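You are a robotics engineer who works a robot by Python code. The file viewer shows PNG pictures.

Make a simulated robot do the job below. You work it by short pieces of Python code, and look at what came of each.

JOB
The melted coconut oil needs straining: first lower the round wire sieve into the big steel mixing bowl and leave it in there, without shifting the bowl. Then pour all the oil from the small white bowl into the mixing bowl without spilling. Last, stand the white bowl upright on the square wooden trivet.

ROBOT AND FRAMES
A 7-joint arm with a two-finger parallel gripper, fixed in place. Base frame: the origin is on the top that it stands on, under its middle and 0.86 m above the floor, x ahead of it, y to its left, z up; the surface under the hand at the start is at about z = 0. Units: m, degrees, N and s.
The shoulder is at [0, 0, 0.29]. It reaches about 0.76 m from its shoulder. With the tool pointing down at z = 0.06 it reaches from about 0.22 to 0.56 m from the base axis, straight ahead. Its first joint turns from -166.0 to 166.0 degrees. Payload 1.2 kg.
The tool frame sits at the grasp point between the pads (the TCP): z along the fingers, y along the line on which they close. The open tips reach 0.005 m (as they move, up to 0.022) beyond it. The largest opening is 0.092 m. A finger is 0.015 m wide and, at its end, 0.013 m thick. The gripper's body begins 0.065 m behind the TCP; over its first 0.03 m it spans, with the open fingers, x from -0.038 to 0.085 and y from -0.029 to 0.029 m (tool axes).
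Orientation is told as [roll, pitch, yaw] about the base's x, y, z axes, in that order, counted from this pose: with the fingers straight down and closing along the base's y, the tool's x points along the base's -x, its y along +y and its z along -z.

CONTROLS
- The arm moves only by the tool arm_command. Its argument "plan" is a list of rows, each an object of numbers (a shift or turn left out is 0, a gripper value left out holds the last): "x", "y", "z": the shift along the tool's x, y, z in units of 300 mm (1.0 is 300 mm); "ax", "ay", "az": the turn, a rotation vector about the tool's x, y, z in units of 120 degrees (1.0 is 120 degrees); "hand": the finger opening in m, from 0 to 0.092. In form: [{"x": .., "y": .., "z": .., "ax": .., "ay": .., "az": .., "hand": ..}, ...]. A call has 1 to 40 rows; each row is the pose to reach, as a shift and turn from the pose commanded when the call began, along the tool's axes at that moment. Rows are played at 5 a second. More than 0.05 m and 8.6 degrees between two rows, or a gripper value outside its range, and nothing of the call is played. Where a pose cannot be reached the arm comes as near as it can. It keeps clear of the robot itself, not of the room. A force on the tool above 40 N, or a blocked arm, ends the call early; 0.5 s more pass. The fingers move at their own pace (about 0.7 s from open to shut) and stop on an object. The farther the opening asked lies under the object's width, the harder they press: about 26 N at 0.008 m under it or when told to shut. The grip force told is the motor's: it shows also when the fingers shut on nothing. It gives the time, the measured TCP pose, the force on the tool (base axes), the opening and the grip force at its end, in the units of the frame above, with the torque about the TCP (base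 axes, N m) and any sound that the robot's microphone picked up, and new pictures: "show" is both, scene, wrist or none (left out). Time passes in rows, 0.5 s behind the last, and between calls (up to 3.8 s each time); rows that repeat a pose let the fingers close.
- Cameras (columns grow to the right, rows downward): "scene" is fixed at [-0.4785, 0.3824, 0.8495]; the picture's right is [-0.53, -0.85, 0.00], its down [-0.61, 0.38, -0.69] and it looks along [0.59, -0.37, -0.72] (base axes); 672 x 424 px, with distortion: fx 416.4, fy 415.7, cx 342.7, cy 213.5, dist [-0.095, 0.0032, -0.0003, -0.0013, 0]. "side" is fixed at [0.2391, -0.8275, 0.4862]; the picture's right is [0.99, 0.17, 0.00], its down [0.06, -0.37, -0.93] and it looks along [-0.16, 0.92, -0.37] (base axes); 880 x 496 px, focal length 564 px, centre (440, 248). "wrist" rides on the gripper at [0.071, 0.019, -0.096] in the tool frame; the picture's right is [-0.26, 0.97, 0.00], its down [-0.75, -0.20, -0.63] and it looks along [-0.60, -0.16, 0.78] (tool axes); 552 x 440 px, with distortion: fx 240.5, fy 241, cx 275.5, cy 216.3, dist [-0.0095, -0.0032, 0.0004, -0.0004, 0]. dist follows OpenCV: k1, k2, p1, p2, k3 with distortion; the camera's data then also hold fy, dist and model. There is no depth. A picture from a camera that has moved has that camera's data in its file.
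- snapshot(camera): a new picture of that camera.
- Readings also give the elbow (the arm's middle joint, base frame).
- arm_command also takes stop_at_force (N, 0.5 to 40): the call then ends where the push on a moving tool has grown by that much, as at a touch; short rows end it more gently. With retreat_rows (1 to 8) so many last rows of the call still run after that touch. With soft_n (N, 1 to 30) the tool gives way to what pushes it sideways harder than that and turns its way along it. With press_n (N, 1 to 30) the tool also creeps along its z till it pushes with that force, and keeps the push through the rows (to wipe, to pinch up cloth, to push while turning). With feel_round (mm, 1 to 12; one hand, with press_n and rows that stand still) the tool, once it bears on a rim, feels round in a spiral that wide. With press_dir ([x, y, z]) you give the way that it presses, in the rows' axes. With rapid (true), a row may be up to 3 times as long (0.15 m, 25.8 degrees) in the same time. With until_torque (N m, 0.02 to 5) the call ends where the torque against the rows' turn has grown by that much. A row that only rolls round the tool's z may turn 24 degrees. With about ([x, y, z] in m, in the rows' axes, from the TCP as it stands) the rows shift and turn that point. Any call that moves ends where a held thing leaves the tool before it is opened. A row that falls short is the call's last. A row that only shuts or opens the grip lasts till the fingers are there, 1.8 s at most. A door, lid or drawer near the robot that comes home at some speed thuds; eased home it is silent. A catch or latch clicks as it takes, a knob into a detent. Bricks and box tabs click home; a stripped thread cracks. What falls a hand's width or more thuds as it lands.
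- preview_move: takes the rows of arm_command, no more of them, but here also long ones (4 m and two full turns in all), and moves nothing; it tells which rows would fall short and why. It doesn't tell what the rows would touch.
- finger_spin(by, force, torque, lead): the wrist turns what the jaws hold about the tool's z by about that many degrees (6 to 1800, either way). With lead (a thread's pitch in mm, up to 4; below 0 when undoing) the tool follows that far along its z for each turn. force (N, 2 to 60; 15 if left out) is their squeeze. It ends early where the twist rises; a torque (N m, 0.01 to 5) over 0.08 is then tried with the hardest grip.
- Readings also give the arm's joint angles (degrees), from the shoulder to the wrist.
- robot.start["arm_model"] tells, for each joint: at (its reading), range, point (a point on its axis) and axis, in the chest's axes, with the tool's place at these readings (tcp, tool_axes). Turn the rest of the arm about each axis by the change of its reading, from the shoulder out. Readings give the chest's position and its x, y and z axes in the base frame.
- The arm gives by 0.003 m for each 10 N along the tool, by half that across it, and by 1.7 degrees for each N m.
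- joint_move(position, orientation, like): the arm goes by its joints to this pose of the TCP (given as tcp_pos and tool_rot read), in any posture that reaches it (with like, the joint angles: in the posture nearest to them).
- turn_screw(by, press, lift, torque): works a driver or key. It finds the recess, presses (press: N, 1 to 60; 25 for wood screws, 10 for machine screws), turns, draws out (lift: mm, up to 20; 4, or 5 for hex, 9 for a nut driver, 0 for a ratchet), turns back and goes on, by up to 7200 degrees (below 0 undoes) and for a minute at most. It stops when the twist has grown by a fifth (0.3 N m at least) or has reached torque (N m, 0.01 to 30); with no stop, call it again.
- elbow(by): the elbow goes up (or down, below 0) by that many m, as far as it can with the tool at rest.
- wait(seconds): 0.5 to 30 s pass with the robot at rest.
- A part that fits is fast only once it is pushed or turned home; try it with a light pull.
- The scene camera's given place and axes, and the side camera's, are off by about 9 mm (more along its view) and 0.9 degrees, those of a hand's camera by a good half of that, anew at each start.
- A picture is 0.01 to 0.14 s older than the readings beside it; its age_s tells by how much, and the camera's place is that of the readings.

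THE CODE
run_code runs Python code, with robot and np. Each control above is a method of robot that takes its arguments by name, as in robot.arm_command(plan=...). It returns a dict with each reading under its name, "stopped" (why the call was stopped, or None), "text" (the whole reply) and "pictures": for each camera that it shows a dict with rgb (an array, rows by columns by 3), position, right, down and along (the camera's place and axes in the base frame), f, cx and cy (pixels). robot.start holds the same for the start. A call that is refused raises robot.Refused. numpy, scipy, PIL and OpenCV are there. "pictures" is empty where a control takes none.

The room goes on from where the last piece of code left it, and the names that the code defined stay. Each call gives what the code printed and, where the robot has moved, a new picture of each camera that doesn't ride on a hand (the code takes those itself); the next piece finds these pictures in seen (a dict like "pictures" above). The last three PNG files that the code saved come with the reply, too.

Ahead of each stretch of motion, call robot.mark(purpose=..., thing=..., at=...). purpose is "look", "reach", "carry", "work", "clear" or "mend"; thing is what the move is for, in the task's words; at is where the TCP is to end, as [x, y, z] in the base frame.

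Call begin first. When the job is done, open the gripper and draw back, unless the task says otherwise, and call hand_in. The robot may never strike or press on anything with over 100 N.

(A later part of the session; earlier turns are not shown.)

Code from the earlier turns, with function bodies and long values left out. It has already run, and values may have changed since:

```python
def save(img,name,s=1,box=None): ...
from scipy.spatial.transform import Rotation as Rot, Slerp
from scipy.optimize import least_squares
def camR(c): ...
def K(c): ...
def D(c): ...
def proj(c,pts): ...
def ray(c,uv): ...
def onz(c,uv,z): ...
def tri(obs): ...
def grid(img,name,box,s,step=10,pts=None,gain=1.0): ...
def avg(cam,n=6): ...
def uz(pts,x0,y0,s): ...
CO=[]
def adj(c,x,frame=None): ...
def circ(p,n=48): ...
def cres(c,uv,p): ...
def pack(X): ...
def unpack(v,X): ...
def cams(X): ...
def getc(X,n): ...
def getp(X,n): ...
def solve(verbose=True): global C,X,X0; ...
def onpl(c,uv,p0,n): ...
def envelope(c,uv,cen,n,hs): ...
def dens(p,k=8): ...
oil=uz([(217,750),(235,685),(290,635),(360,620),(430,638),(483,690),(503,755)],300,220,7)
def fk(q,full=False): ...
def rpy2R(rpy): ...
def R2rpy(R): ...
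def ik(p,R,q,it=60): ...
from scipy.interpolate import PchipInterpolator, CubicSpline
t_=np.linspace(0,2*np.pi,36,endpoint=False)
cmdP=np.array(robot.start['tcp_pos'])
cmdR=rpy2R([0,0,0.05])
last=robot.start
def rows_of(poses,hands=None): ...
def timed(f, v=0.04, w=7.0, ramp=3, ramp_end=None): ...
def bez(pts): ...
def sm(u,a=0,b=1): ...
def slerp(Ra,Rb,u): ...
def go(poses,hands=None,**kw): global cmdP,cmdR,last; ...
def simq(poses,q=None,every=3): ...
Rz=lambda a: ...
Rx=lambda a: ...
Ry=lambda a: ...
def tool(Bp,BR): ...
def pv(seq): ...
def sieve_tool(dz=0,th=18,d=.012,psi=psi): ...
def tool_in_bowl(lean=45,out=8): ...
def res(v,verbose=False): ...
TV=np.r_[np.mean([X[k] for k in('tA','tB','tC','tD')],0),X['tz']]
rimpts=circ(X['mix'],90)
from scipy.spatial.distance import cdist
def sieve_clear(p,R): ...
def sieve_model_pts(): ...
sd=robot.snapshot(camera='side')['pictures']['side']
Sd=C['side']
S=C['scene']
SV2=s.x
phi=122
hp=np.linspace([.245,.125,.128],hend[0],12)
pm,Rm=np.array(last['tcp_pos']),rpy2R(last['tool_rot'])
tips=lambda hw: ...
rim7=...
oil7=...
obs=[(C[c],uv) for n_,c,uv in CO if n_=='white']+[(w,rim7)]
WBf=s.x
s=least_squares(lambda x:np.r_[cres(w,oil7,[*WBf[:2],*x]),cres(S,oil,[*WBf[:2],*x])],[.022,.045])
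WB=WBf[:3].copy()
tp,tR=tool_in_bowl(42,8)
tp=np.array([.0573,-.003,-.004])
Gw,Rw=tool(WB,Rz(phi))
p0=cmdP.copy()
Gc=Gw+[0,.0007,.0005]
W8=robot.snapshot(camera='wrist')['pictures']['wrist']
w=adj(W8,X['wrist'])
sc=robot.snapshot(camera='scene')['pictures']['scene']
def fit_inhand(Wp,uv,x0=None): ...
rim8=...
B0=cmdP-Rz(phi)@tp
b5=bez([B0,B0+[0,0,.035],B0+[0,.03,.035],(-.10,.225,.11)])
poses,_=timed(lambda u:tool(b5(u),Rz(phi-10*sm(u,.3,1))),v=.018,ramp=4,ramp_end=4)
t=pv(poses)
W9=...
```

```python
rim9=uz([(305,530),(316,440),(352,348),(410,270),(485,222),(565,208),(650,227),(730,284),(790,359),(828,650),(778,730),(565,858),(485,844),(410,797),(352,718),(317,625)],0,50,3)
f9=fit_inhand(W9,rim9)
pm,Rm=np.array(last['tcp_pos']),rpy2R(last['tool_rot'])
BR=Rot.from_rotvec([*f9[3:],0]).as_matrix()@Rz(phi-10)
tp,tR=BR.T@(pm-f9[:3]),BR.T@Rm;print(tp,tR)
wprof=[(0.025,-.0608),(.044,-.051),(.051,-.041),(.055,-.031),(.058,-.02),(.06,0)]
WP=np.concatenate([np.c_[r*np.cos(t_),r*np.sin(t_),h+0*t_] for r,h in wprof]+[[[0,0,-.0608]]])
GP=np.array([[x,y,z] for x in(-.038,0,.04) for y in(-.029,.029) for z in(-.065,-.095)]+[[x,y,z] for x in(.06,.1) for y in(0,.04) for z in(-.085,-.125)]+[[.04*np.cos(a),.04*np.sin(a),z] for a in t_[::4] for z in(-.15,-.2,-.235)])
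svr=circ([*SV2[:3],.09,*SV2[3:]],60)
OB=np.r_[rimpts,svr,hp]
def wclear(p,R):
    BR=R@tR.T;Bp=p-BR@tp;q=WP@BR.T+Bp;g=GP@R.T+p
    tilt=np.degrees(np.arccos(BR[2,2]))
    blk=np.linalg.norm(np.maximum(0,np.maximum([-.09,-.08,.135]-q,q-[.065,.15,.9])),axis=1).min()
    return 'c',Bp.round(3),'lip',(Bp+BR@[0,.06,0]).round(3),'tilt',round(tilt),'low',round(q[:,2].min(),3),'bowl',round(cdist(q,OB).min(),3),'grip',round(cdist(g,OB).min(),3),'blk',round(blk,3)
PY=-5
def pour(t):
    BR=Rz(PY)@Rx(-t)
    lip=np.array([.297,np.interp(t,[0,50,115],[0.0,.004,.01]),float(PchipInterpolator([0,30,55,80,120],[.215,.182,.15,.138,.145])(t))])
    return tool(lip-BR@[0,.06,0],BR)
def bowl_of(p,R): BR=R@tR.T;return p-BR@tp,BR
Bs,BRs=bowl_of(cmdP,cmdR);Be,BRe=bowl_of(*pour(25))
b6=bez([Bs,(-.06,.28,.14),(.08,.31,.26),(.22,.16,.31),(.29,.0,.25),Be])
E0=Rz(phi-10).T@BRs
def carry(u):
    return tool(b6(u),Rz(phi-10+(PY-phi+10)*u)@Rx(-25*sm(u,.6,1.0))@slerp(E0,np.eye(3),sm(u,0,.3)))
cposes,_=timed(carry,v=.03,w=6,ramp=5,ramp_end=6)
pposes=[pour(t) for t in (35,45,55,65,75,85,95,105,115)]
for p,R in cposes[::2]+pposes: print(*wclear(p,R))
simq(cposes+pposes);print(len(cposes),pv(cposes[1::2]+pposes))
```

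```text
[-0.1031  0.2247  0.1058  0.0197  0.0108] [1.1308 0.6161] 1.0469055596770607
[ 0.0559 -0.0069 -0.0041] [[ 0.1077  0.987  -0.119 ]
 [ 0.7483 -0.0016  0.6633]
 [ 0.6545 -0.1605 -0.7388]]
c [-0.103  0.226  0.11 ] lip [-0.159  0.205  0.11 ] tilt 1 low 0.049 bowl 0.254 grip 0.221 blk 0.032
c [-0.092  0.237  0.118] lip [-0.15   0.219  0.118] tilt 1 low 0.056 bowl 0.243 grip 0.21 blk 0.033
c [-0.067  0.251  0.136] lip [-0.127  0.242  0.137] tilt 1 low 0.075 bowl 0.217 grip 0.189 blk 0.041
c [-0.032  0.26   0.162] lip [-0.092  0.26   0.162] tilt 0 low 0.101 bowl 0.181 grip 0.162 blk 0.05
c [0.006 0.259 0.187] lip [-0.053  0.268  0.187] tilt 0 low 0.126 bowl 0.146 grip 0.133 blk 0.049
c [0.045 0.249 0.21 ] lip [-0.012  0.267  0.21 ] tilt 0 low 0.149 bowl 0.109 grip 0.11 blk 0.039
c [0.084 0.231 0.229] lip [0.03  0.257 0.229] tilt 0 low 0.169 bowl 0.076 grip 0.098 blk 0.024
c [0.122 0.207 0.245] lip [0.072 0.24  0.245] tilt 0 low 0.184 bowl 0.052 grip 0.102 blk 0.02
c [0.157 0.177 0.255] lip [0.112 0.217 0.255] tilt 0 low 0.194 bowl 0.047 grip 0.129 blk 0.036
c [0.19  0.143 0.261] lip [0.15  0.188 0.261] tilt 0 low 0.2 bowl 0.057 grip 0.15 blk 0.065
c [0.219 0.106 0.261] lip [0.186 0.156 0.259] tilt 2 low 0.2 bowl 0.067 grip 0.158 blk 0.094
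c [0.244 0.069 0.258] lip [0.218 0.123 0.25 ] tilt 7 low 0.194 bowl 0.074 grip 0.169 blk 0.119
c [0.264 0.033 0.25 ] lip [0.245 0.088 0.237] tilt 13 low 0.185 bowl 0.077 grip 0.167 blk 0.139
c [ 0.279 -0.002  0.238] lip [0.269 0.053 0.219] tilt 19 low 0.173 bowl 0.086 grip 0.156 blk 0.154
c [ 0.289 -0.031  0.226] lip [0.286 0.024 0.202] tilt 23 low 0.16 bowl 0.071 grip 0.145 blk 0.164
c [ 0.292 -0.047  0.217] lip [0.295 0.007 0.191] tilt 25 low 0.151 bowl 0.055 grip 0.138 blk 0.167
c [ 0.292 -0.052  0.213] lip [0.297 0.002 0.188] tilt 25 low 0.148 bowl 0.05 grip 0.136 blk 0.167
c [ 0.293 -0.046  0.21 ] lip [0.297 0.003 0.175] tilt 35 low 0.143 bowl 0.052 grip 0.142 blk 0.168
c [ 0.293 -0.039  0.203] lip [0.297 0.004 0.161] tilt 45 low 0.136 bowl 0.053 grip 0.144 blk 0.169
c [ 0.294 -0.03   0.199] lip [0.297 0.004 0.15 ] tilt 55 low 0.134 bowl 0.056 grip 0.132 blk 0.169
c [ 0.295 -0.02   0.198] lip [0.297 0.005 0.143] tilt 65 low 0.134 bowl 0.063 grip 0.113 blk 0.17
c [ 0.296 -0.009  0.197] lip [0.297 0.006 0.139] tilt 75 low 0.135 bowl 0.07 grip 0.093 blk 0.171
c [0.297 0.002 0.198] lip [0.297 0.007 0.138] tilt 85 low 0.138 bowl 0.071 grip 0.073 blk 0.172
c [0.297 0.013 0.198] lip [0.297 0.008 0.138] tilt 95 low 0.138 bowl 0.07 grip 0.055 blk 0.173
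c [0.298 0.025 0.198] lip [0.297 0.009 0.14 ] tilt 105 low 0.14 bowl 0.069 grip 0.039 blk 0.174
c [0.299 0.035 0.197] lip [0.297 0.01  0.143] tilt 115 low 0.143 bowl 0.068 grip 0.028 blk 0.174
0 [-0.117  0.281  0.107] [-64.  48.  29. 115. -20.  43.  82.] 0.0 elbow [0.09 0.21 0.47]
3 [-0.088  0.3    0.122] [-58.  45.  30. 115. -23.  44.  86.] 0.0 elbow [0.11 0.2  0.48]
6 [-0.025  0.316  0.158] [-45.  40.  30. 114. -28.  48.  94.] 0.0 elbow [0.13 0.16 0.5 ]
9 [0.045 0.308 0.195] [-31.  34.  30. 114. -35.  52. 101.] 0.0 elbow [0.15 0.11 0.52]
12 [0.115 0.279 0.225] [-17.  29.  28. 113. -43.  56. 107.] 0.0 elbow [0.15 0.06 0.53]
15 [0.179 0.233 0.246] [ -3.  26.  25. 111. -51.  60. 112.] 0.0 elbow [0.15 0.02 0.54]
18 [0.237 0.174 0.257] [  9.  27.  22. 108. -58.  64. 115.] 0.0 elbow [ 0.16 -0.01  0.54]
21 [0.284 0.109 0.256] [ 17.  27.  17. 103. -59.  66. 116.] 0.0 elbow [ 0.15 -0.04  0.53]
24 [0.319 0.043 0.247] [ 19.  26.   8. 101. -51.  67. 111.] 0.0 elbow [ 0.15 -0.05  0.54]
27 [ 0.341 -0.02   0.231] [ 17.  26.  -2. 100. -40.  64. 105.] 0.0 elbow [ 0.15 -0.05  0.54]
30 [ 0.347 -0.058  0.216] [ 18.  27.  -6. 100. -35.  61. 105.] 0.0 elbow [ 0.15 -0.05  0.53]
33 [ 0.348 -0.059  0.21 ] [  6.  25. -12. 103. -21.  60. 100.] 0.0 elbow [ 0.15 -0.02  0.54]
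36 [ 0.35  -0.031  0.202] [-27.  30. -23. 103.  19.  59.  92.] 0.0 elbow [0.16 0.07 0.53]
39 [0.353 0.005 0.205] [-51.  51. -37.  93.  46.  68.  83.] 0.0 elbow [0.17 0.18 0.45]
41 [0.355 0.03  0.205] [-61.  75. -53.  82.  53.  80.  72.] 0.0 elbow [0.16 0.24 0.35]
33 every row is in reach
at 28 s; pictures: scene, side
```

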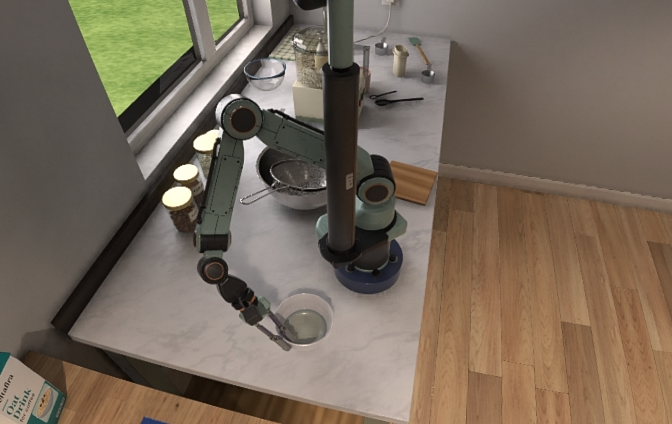

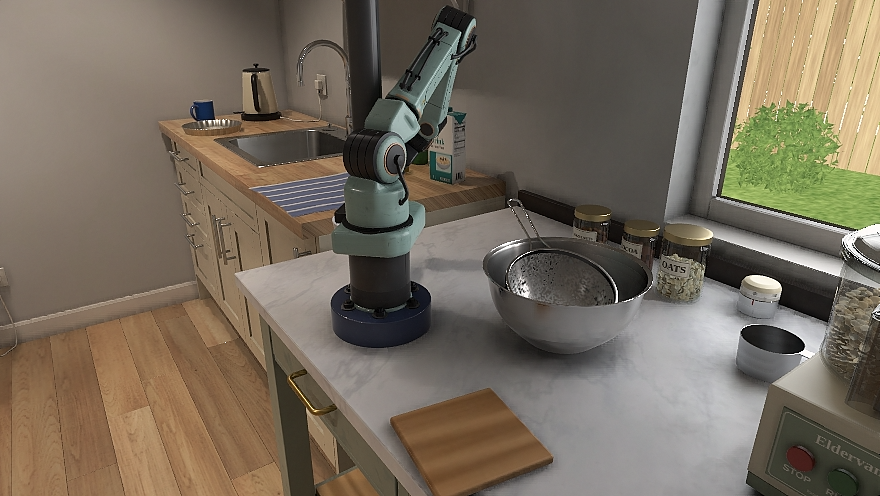

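```python
Be,BRe=bowl_of(*pour(20))
b6=bez([Bs,(-.06,.29,.14),(.09,.325,.265),(.235,.17,.31),(.29,.0,.25),Be])
def carry(u):
    return tool(b6(u),Rz(phi-10+(PY-phi+10)*u)@Rx(-20*sm(u,.66,1.0))@slerp(E0,np.eye(3),sm(u,0,.3)))
cposes,_=timed(carry,v=.03,w=6,ramp=5,ramp_end=6)
t=pv(cposes);print(len(cposes),t,min(wclear(*c)[9] for c in cposes),min(wclear(*c)[13] for c in cposes))
if t.startswith('every'):
    robot.mark(purpose='carry',thing='small white bowl',at=[float(v) for v in cposes[-1][0]])
    r=go(cposes)
def look():
    global Wl,sd,sc
    Wl=robot.snapshot(camera='wrist')['pictures']['wrist']
    grid(Wl['rgb'],'a.png',(0,0,552,440),2,step=1000,pts=rim9)
    Bp,BR=bowl_of(np.array(last['tcp_pos']),rpy2R(last['tool_rot']))
    sd=robot.snapshot(camera='side')['pictures']['side']
    grid(sd['rgb'],'b.png',(430,100,720,370),4,step=1000,pts=proj(Sd,np.r_[WP[-37:-1]@BR.T+Bp,rimpts]))
look()
```

```text
33 every row is in reach 0.042 0.032
clock: 35.4
tcp_pos: [0.348, -0.0677, 0.2123]
tool_rot: [-9.2, 20.7, -101.4]
contact_force: [-0.2, 0.7, -2.3]
moment: [0.02, -0.11, -0.07]
gripper_width: 0.0059
finger_force: 25.8
joint angles: [25.4, 29.2, -0.9, 98.7, -39.2, 61.2, 106.6]
elbow: [0.1533, -0.0731, 0.5263]
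joints allow a turn about the tool's z of: [120.0, -290.0]
chest position: [0.0002, 0.0013, 0.2901]
chest axes: [[1.0, 0.0, 0.0], [0.0, 1.0, 0.0], [0.0, 0.0, 1.0]]
at 35 s; pictures: scene, side, a.png, b.png
```

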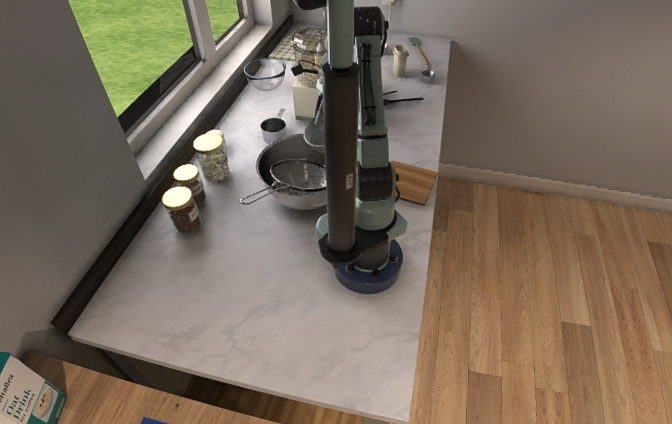

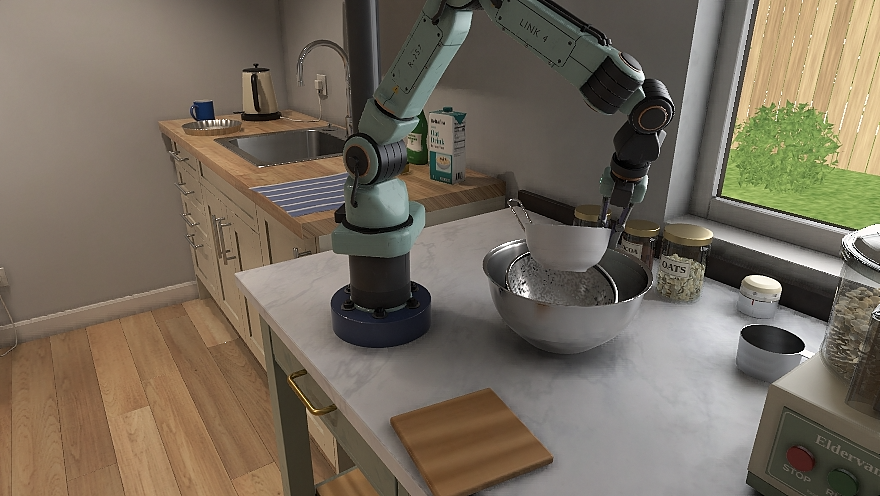

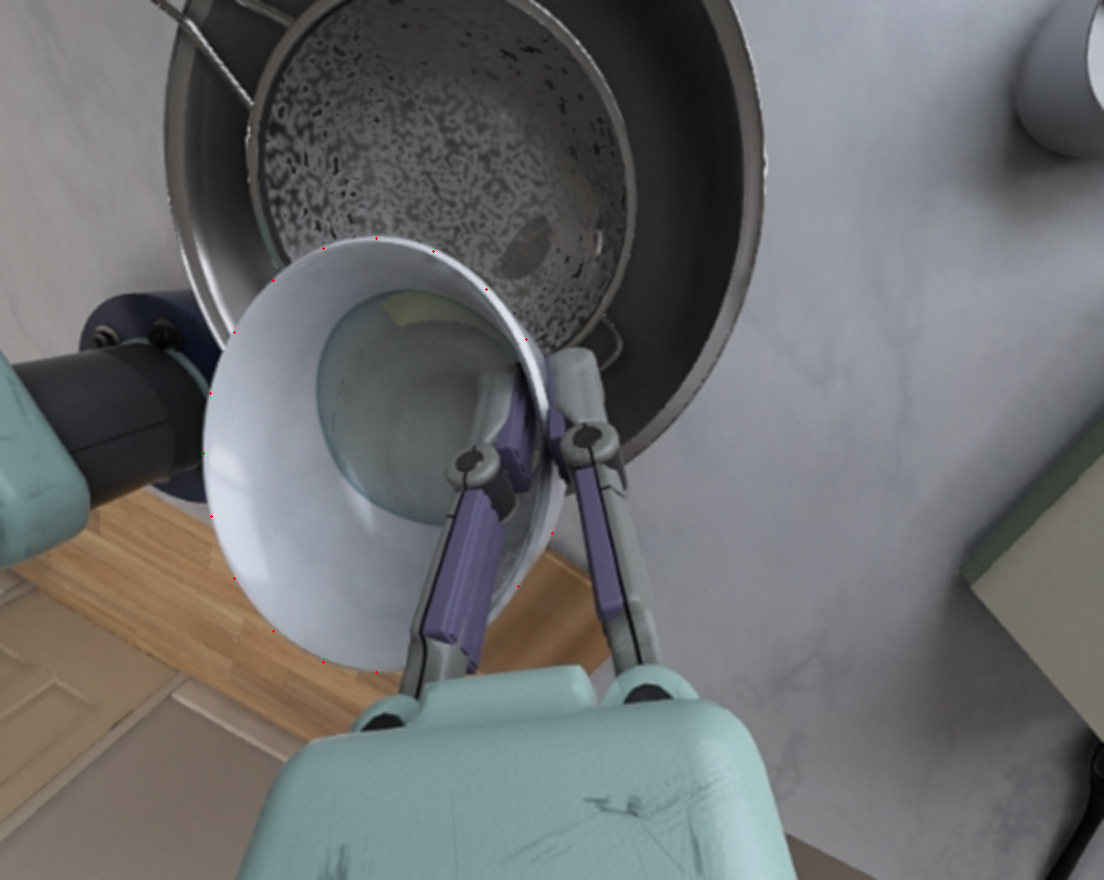

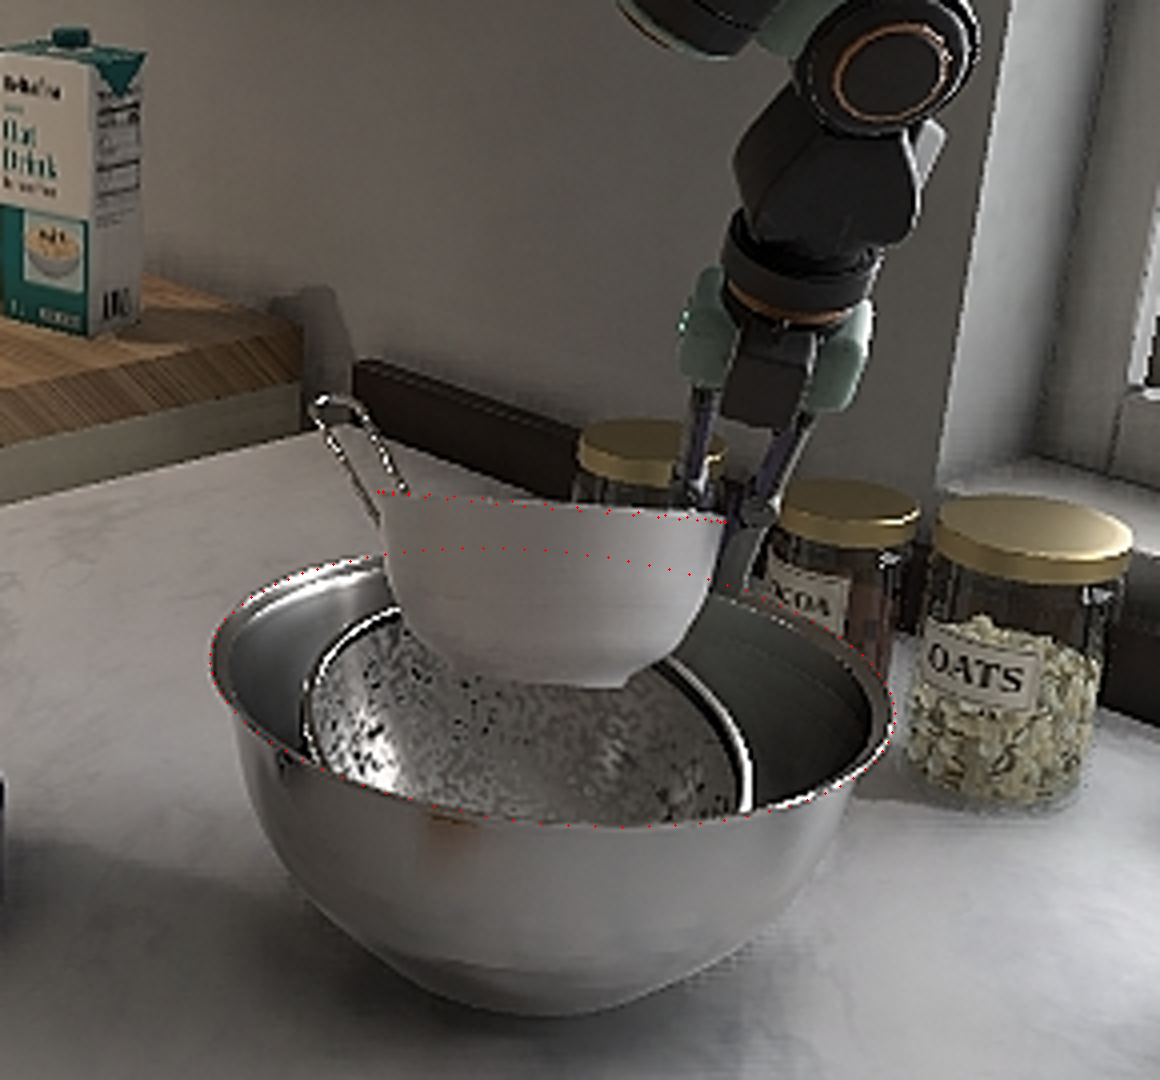

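```python
steps=[2,4,5,5,5,4,3.5,3]+[2.3]*18+[2.5,2.5,2.5,2,1.2]
ts=20+np.cumsum(steps);print(ts[-1],len(ts))
pposes=[pour(t) for t in ts]
t=pv(pposes+[pour(108),pour(115)]);print(t)
if t.startswith('every'):
    robot.mark(purpose='work',thing='small white bowl',at=[float(v) for v in pour(113)[0]])
    r=go(pposes);look()
```

```text
103.59999999999995 31
every row is in reach
clock: 41.9
tcp_pos: [0.3526, 0.016, 0.2039]
tool_rot: [4.9, -61.7, -108.1]
contact_force: [-0.4, -0.1, -1.2]
moment: [-0.01, -0.13, -0.03]
gripper_width: 0.0059
finger_force: 24.3
joint angles: [-56.0, 60.4, -43.0, 88.4, 49.4, 72.3, 79.6]
elbow: [0.1633, 0.2059, 0.4143]
joints allow a turn about the tool's z of: [110.0, -330.0]
chest position: [0.0002, 0.0013, 0.2901]
chest axes: [[1.0, 0.0, 0.0], [0.0, 1.0, 0.0], [0.0, 0.0, 1.0]]
at 43 s; pictures: scene, side, a.png, b.png
```

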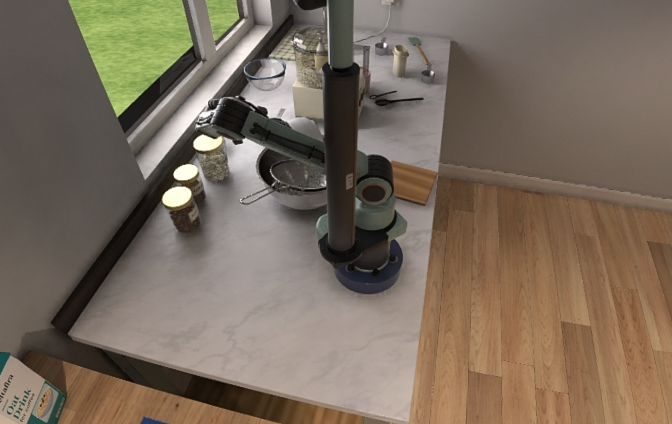

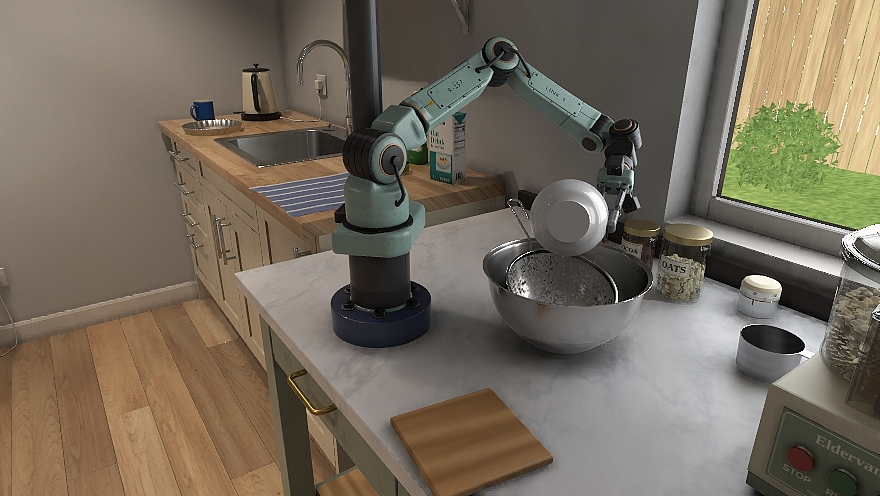

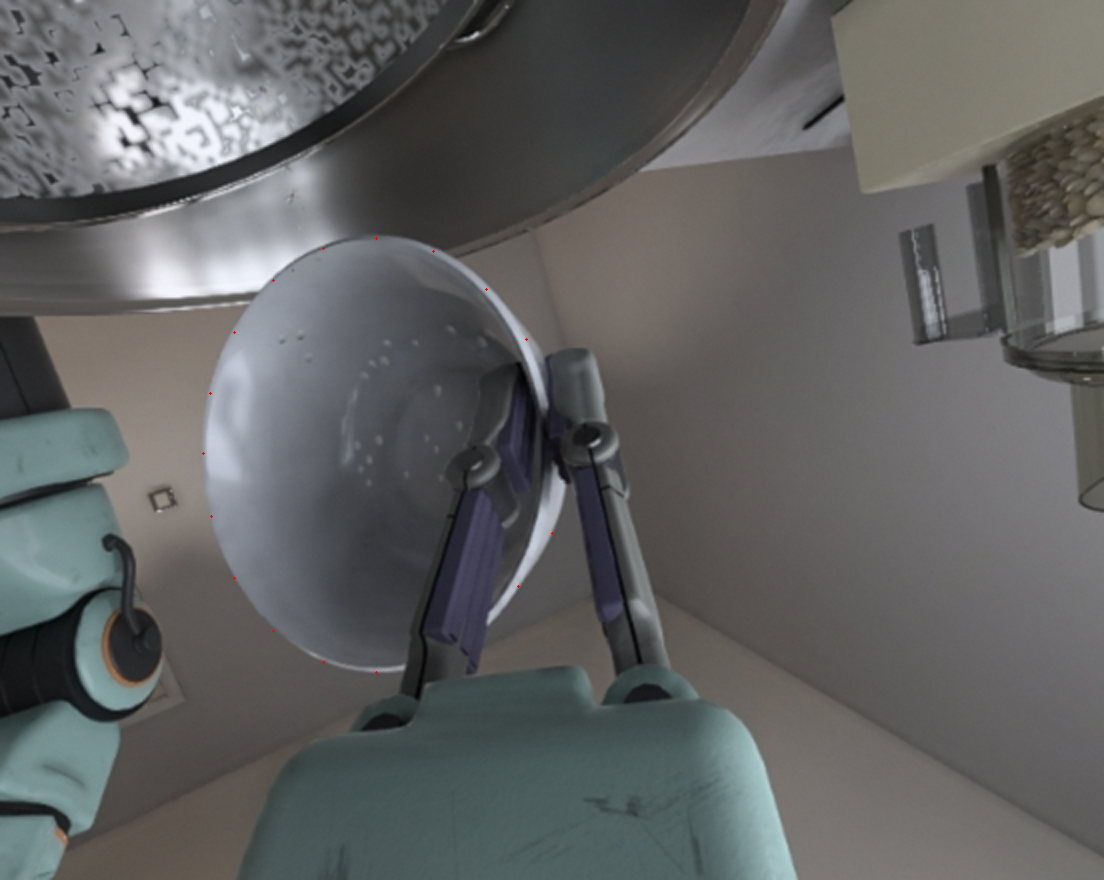

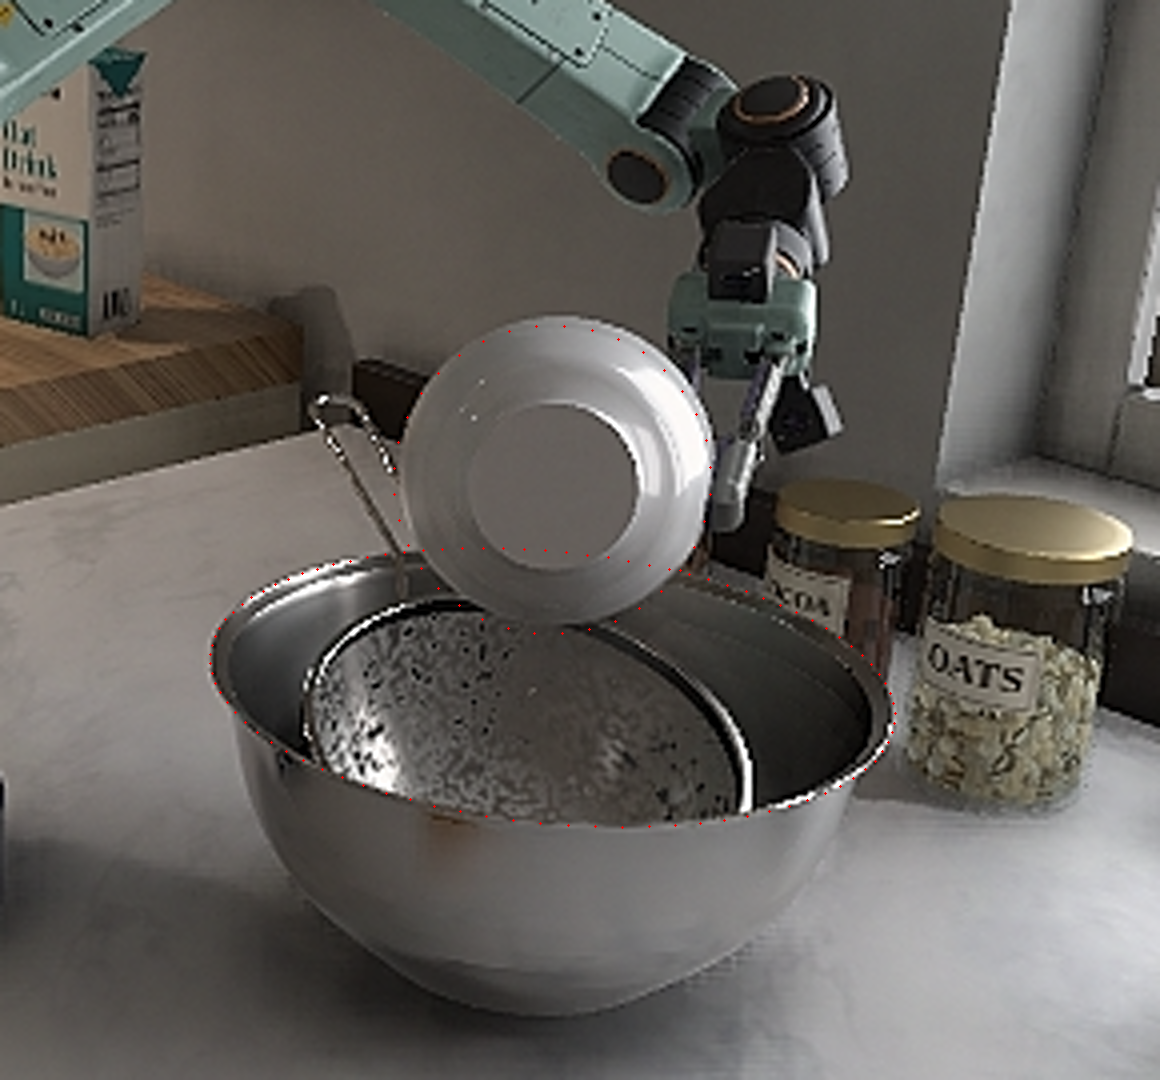

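```python
pposes=[pour(t) for t in (105,107.5,110.5,113,114.5,115)]
r=go(pposes)
last=robot.wait(seconds=3);print(last['text'])
look()
```

```text
clock: 45.1
tcp_pos: [0.3541, 0.0304, 0.2035]
tool_rot: [13.9, -73.0, -116.5]
contact_force: [0.0, -0.9, -1.9]
moment: [0.06, -0.12, 0.01]
gripper_width: 0.0059
finger_force: 25.0
joint angles: [-61.6, 74.7, -53.5, 82.1, 52.1, 80.3, 73.6]
elbow: [0.1571, 0.239, 0.3485]
joints allow a turn about the tool's z of: [120.0, -340.0]
chest position: [0.0002, 0.0013, 0.2901]
chest axes: [[1.0, 0.0, 0.0], [0.0, 1.0, 0.0], [0.0, 0.0, 1.0]]
clock: 48.1
tcp_pos: [0.3541, 0.0304, 0.2034]
tool_rot: [14.1, -72.8, -116.6]
contact_force: [-0.1, 0.8, -1.8]
mean force: [0.0, 0.01, -1.99]
moment: [0.05, -0.07, 0.02]
gripper_width: 0.0059
finger_force: 25.8
joint angles: [-61.6, 74.8, -53.5, 82.1, 52.1, 80.3, 73.6]
elbow: [0.1571, 0.239, 0.3485]
chest position: [0.0002, 0.0013, 0.2901]
chest axes: [[1.0, 0.0, 0.0], [0.0, 1.0, 0.0], [0.0, 0.0, 1.0]]
at 48 s; pictures: scene, side, a.png, b.png
```

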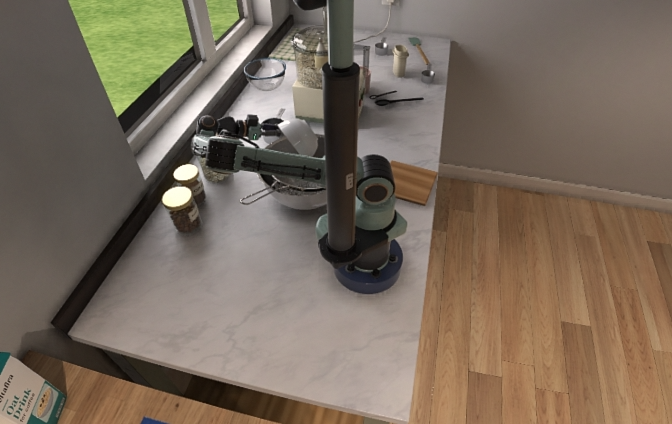

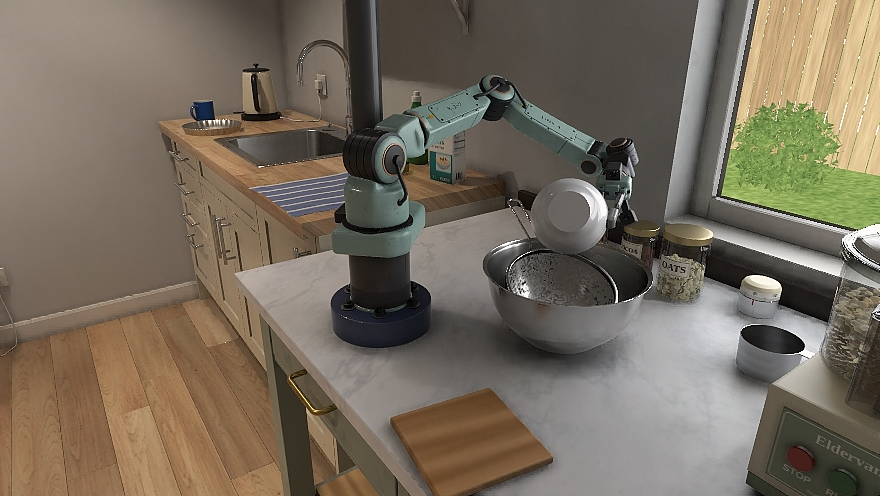

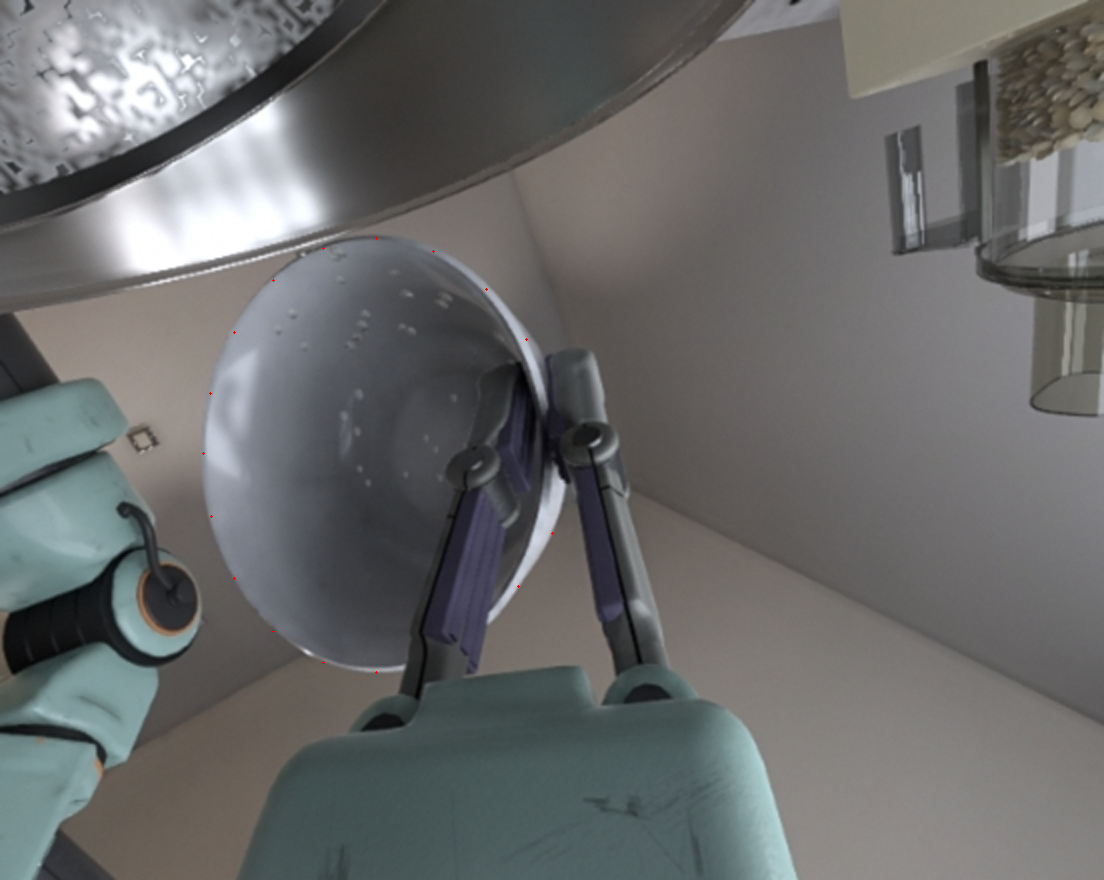

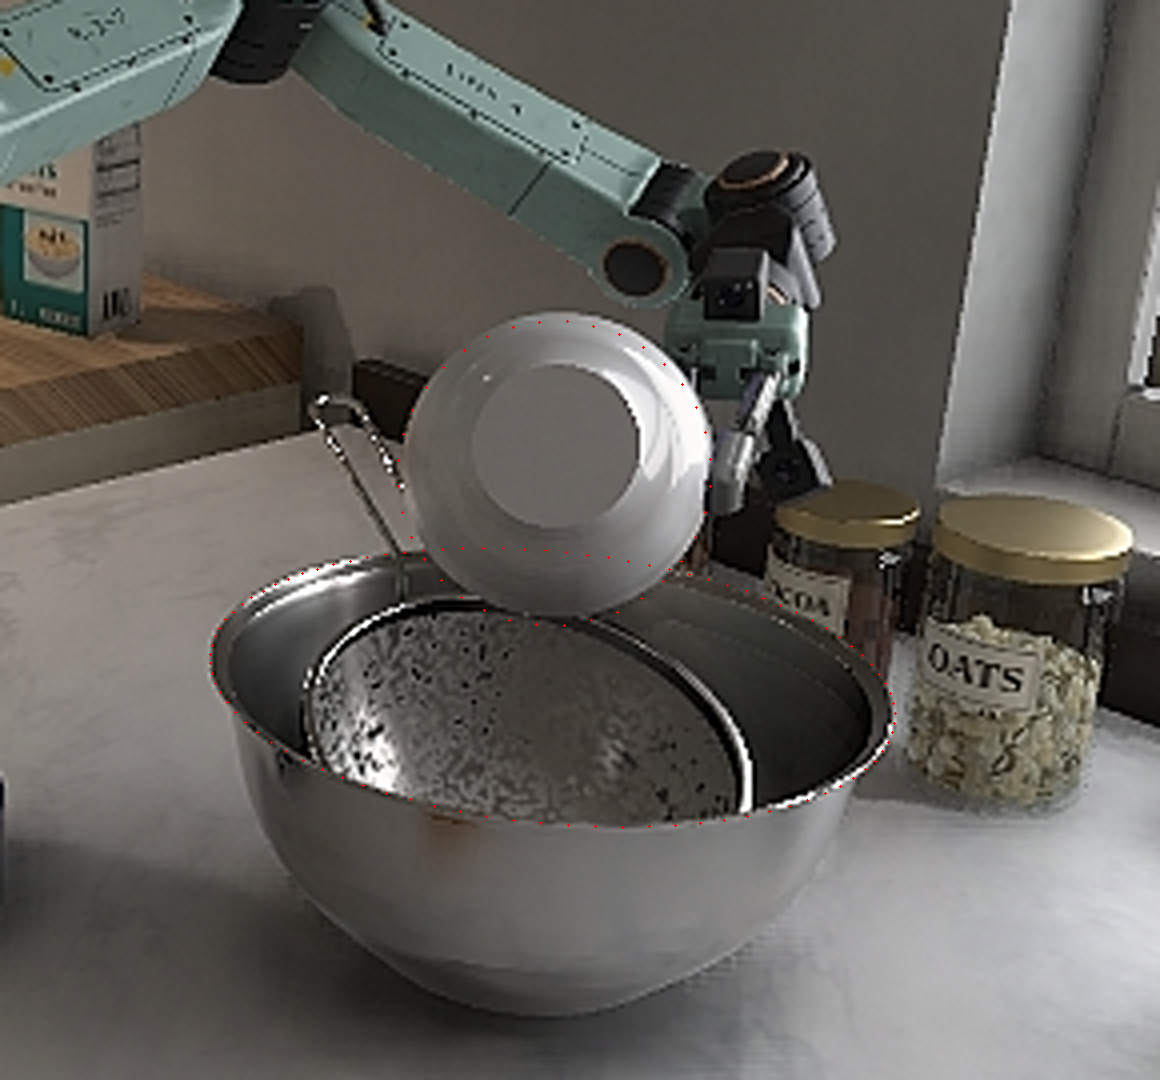

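```python
Bs,BRs=bowl_of(cmdP,cmdR)
def mk(yw):
    us=[0,.12,.25,.38,.52,.68,.85,1]
    cs=[Bs,bowl_of(*pour(90))[0]+[0,0,.002],bowl_of(*pour(62))[0]+[0,0,.008],[.289,-.055,.218],[.272,-.115,.225],[.228,-.205,.21],[*(TV[:2]+[.006,.007]),.15],[*TV[:2],TV[2]+.0608+.022]]
    cf=CubicSpline(us,np.array(cs),bc_type='natural');tf=PchipInterpolator(us,[115,90,62,35,11,0,0,0])
    return timed(lambda u:tool(cf(u),Rz(PY+(yw-PY)*sm(u,.35,.95))@Rx(-float(tf(u)))),v=.032,w=7,ramp=3,ramp_end=4)[0]
for yw in (-25,-45):
    ps=mk(yw);print(yw,len(ps),pv(ps));simq(ps,every=8)
for p,R in ps[::2]: print(*wclear(p,R))
print(TV)
```

```text
-25 27 every row is in reach
0 [0.355 0.028 0.205] [-61.  73. -52.  83.  52.  79.  74.] 0.0 elbow [0.16 0.23 0.36]
8 [ 0.35  -0.035  0.21 ] [-22.  27. -20. 103.  19.  60.  91.] 0.0 elbow [0.15 0.05 0.53]
16 [ 0.322 -0.143  0.222] [ 48.  37.   7.  90. -59.  67. 114.] 0.0 elbow [ 0.13 -0.15  0.5 ]
24 [ 0.232 -0.303  0.108] [ 75.  66.   7.  66. -71.  72. 113.] 0.0 elbow [ 0.08 -0.27  0.38]
26 [ 0.231 -0.302  0.089] [ 73.  68.   3.  66. -71.  70. 111.] 0.0 elbow [ 0.08 -0.27  0.37]
-45 28 every row is in reach
0 [0.355 0.028 0.205] [-61.  73. -52.  83.  52.  79.  74.] 0.0 elbow [0.16 0.23 0.36]
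8 [ 0.35  -0.034  0.21 ] [-23.  27. -20. 103.  19.  60.  91.] 0.0 elbow [0.15 0.05 0.53]
16 [ 0.323 -0.139  0.222] [ 47.  35.   4.  93. -56.  64. 114.] 0.0 elbow [ 0.13 -0.14  0.51]
24 [ 0.221 -0.315  0.128] [ 78.  57.   1.  79. -66.  58. 114.] 0.0 elbow [ 0.06 -0.25  0.42]
27 [ 0.218 -0.317  0.089] [ 76.  62.  -2.  79. -63.  54. 109.] 0.0 elbow [ 0.06 -0.26  0.4 ]
c [0.299 0.033 0.197] lip [0.297 0.01  0.142] tilt 113 low 0.142 bowl 0.069 grip 0.029 blk 0.174
c [0.298 0.022 0.198] lip [0.297 0.009 0.14 ] tilt 103 low 0.14 bowl 0.07 grip 0.041 blk 0.173
c [0.297 0.007 0.2  ] lip [0.297 0.008 0.14 ] tilt 90 low 0.14 bowl 0.072 grip 0.067 blk 0.172
c [ 0.296 -0.008  0.202] lip [0.297 0.007 0.144] tilt 76 low 0.141 bowl 0.074 grip 0.097 blk 0.171
c [ 0.295 -0.023  0.206] lip [0.297 0.005 0.153] tilt 62 low 0.142 bowl 0.065 grip 0.126 blk 0.17
c [ 0.292 -0.037  0.212] lip [0.296 0.003 0.167] tilt 48 low 0.145 bowl 0.059 grip 0.15 blk 0.168
c [ 0.289 -0.055  0.218] lip [ 0.293 -0.006  0.184] tilt 35 low 0.151 bowl 0.053 grip 0.15 blk 0.164
c [ 0.283 -0.081  0.223] lip [ 0.291 -0.026  0.201] tilt 21 low 0.157 bowl 0.045 grip 0.147 blk 0.158
c [ 0.27  -0.119  0.225] lip [ 0.284 -0.062  0.214] tilt 10 low 0.161 bowl 0.038 grip 0.155 blk 0.149
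c [ 0.25  -0.165  0.222] lip [ 0.271 -0.108  0.219] tilt 3 low 0.16 bowl 0.043 grip 0.178 blk 0.143
code30:14: RuntimeWarning: invalid value encountered in arccos
  tilt=np.degrees(np.arccos(BR[2,2]))
Traceback (most recent call last):
  File "code34", line 10, in <module>
    for p,R in ps[::2]: print(*wclear(p,R))
                               ~~~~~~^^^^^
  File "code30", line 16, in wclear
    return 'c',Bp.round(3),'lip',(Bp+BR@[0,.06,0]).round(3),'tilt',round(tilt),'low',round(q[:,2].min(),3),'bowl',round(cdist(q,OB).min(),3),'grip',round(cdist(g,OB).min(),3),'blk',round(blk,3)
                                                                   ~~~~~^^^^^^
ValueError: cannot convert float NaN to integer
at 48 s; pictures: scene, side
```

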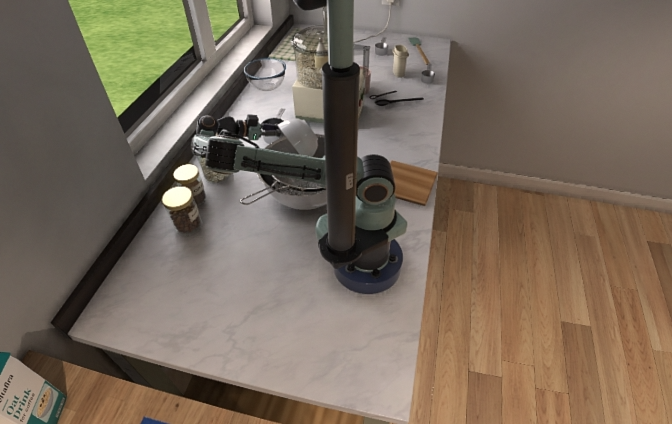

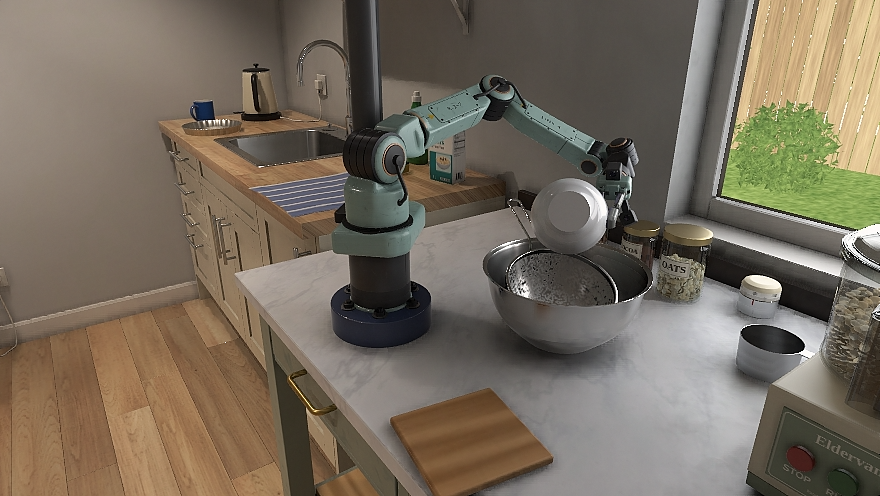

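```python
yw=-45
Pt,Rt=tool(np.r_[TV[:2],TV[2]+.0608],Rz(yw))
robot.mark(purpose='carry',thing='small white bowl',at=[float(v) for v in Pt])
r=go(ps)
Wl=robot.snapshot(camera='wrist')['pictures']['wrist'];w=adj(Wl,X['wrist'])
tc=np.array([getp(X,k) for k in('tA','tB','tC','tD')])
grid(Wl['rgb'],'a.png',(0,0,552,440),2,step=1000,pts=np.r_[rim9,proj(w,tc)])
Bp,BR=bowl_of(np.array(last['tcp_pos']),rpy2R(last['tool_rot']));print(Bp,BR[:,2],TV)
sd=robot.snapshot(camera='side')['pictures']['side']
grid(sd['rgb'],'b.png',(370,300,600,496),5,pts=proj(Sd,WP[-37:-1]@BR.T+Bp))
```

```text
clock: 54.1
tcp_pos: [0.2187, -0.3169, 0.0885]
tool_rot: [-11.9, 40.8, -142.9]
contact_force: [-0.3, 0.3, -1.7]
moment: [-0.09, -0.09, 0.03]
gripper_width: 0.0059
finger_force: 25.8
joint angles: [76.6, 61.5, -1.7, 79.1, -61.8, 54.2, 108.3]
elbow: [0.0619, -0.2639, 0.4025]
joints allow a turn about the tool's z of: [150.0, -290.0]
chest position: [0.0002, 0.0013, 0.2901]
chest axes: [[1.0, 0.0, 0.0], [0.0, 1.0, 0.0], [0.0, 0.0, 1.0]]
[ 0.184  -0.2725  0.0923] [-0.0017  0.0046  1.    ] [ 0.1837 -0.2723  0.0099]
at 54 s; pictures: scene, side, a.png, b.png
```

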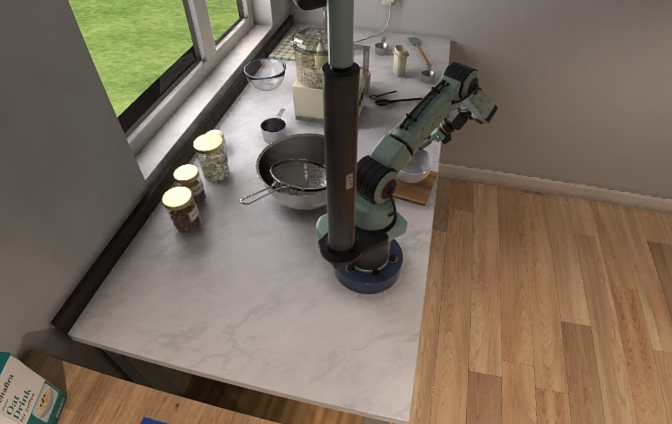

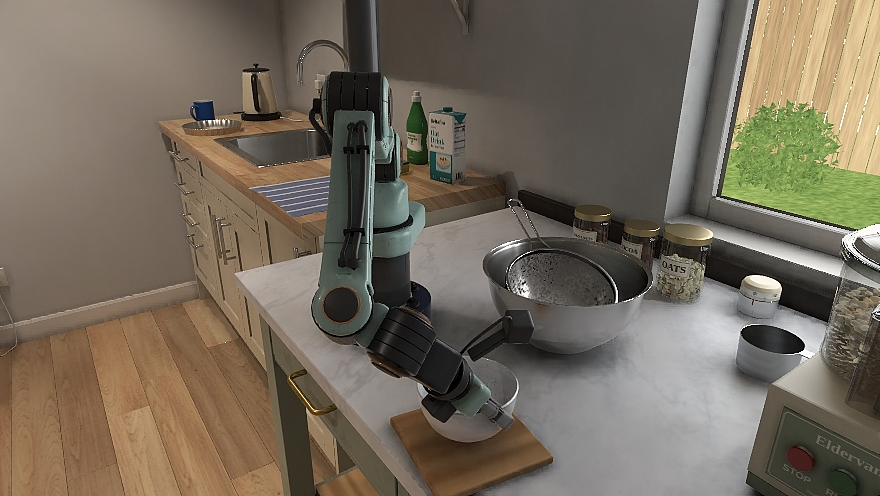

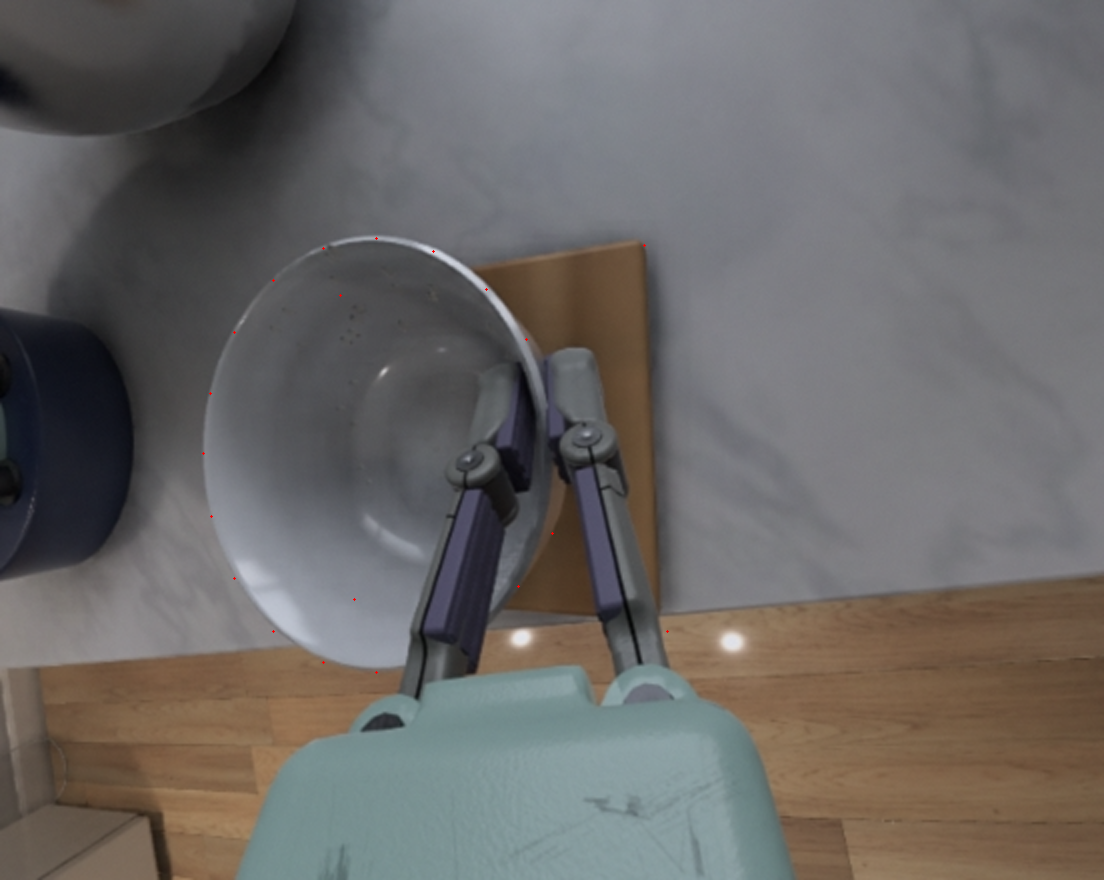

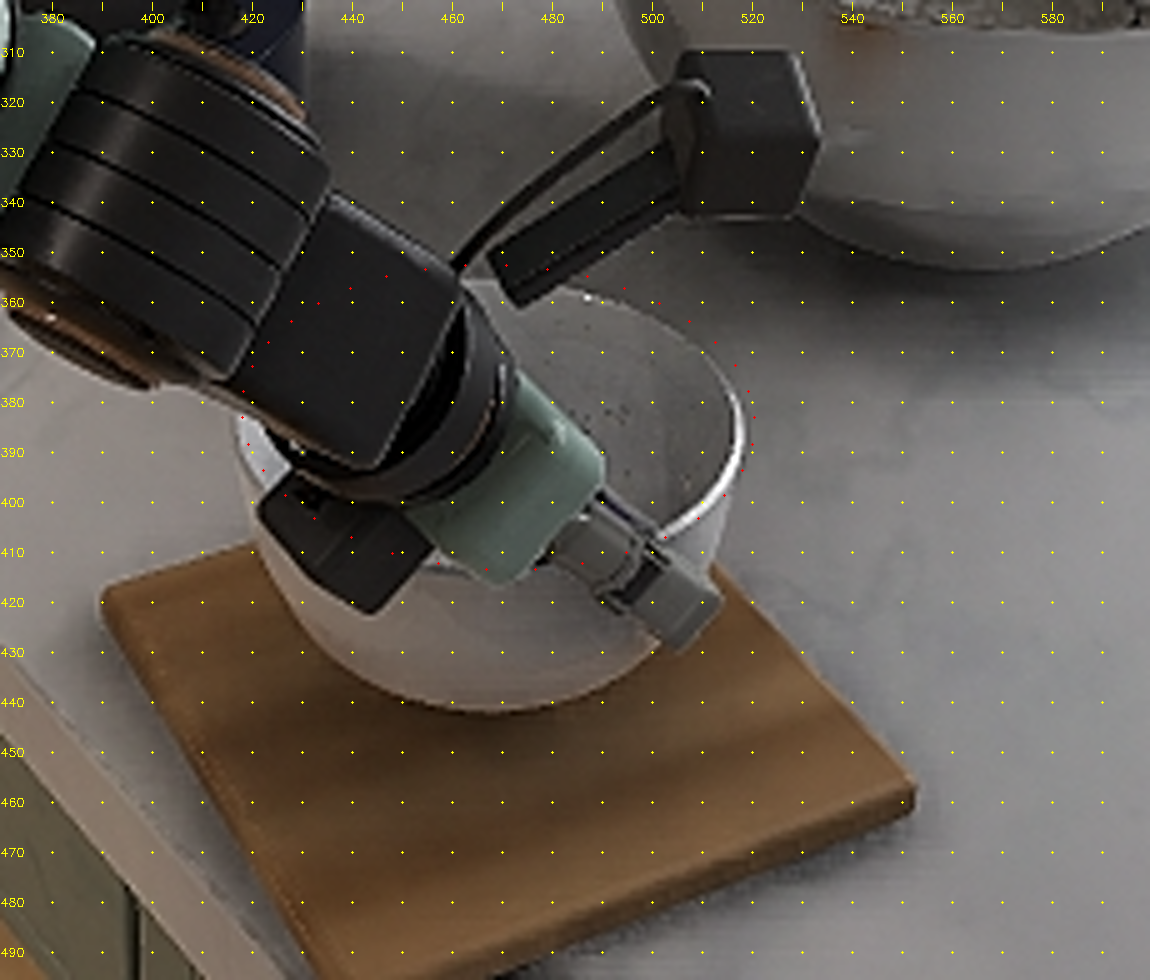

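```python
p0,Ra=cmdP.copy(),cmdR.copy()
dz=[.004,.009,.013,.016,.018,.0195,.0207,.0217]
r=go([(p0+[0,.002*min(1,z/.013),-z],Ra) for z in dz],stop_at_force=3)
```

```text
clock: 56.1
tcp_pos: [0.2184, -0.3147, 0.0699]
tool_rot: [-12.1, 40.7, -143.2]
contact_force: [-1.1, 0.0, -1.8]
moment: [-0.07, -0.06, -0.02]
gripper_width: 0.0059
finger_force: 24.9
joint angles: [75.8, 63.7, -2.7, 78.9, -60.4, 52.6, 106.2]
elbow: [0.0671, -0.267, 0.3926]
joints allow a turn about the tool's z of: [150.0, -290.0]
chest position: [0.0002, 0.0013, 0.2901]
chest axes: [[1.0, 0.0, 0.0], [0.0, 1.0, 0.0], [0.0, 0.0, 1.0]]
stopped in row 8: the force on the tool changed by as much as was asked; the commanded pose now lies on the row's line, as far along as the tool got
STOPPED stopped in row 8: the force on the tool changed by as much as was asked; the commanded pose now lies on the row's line, as far along as the tool got
at 56 s; pictures: scene, side
```

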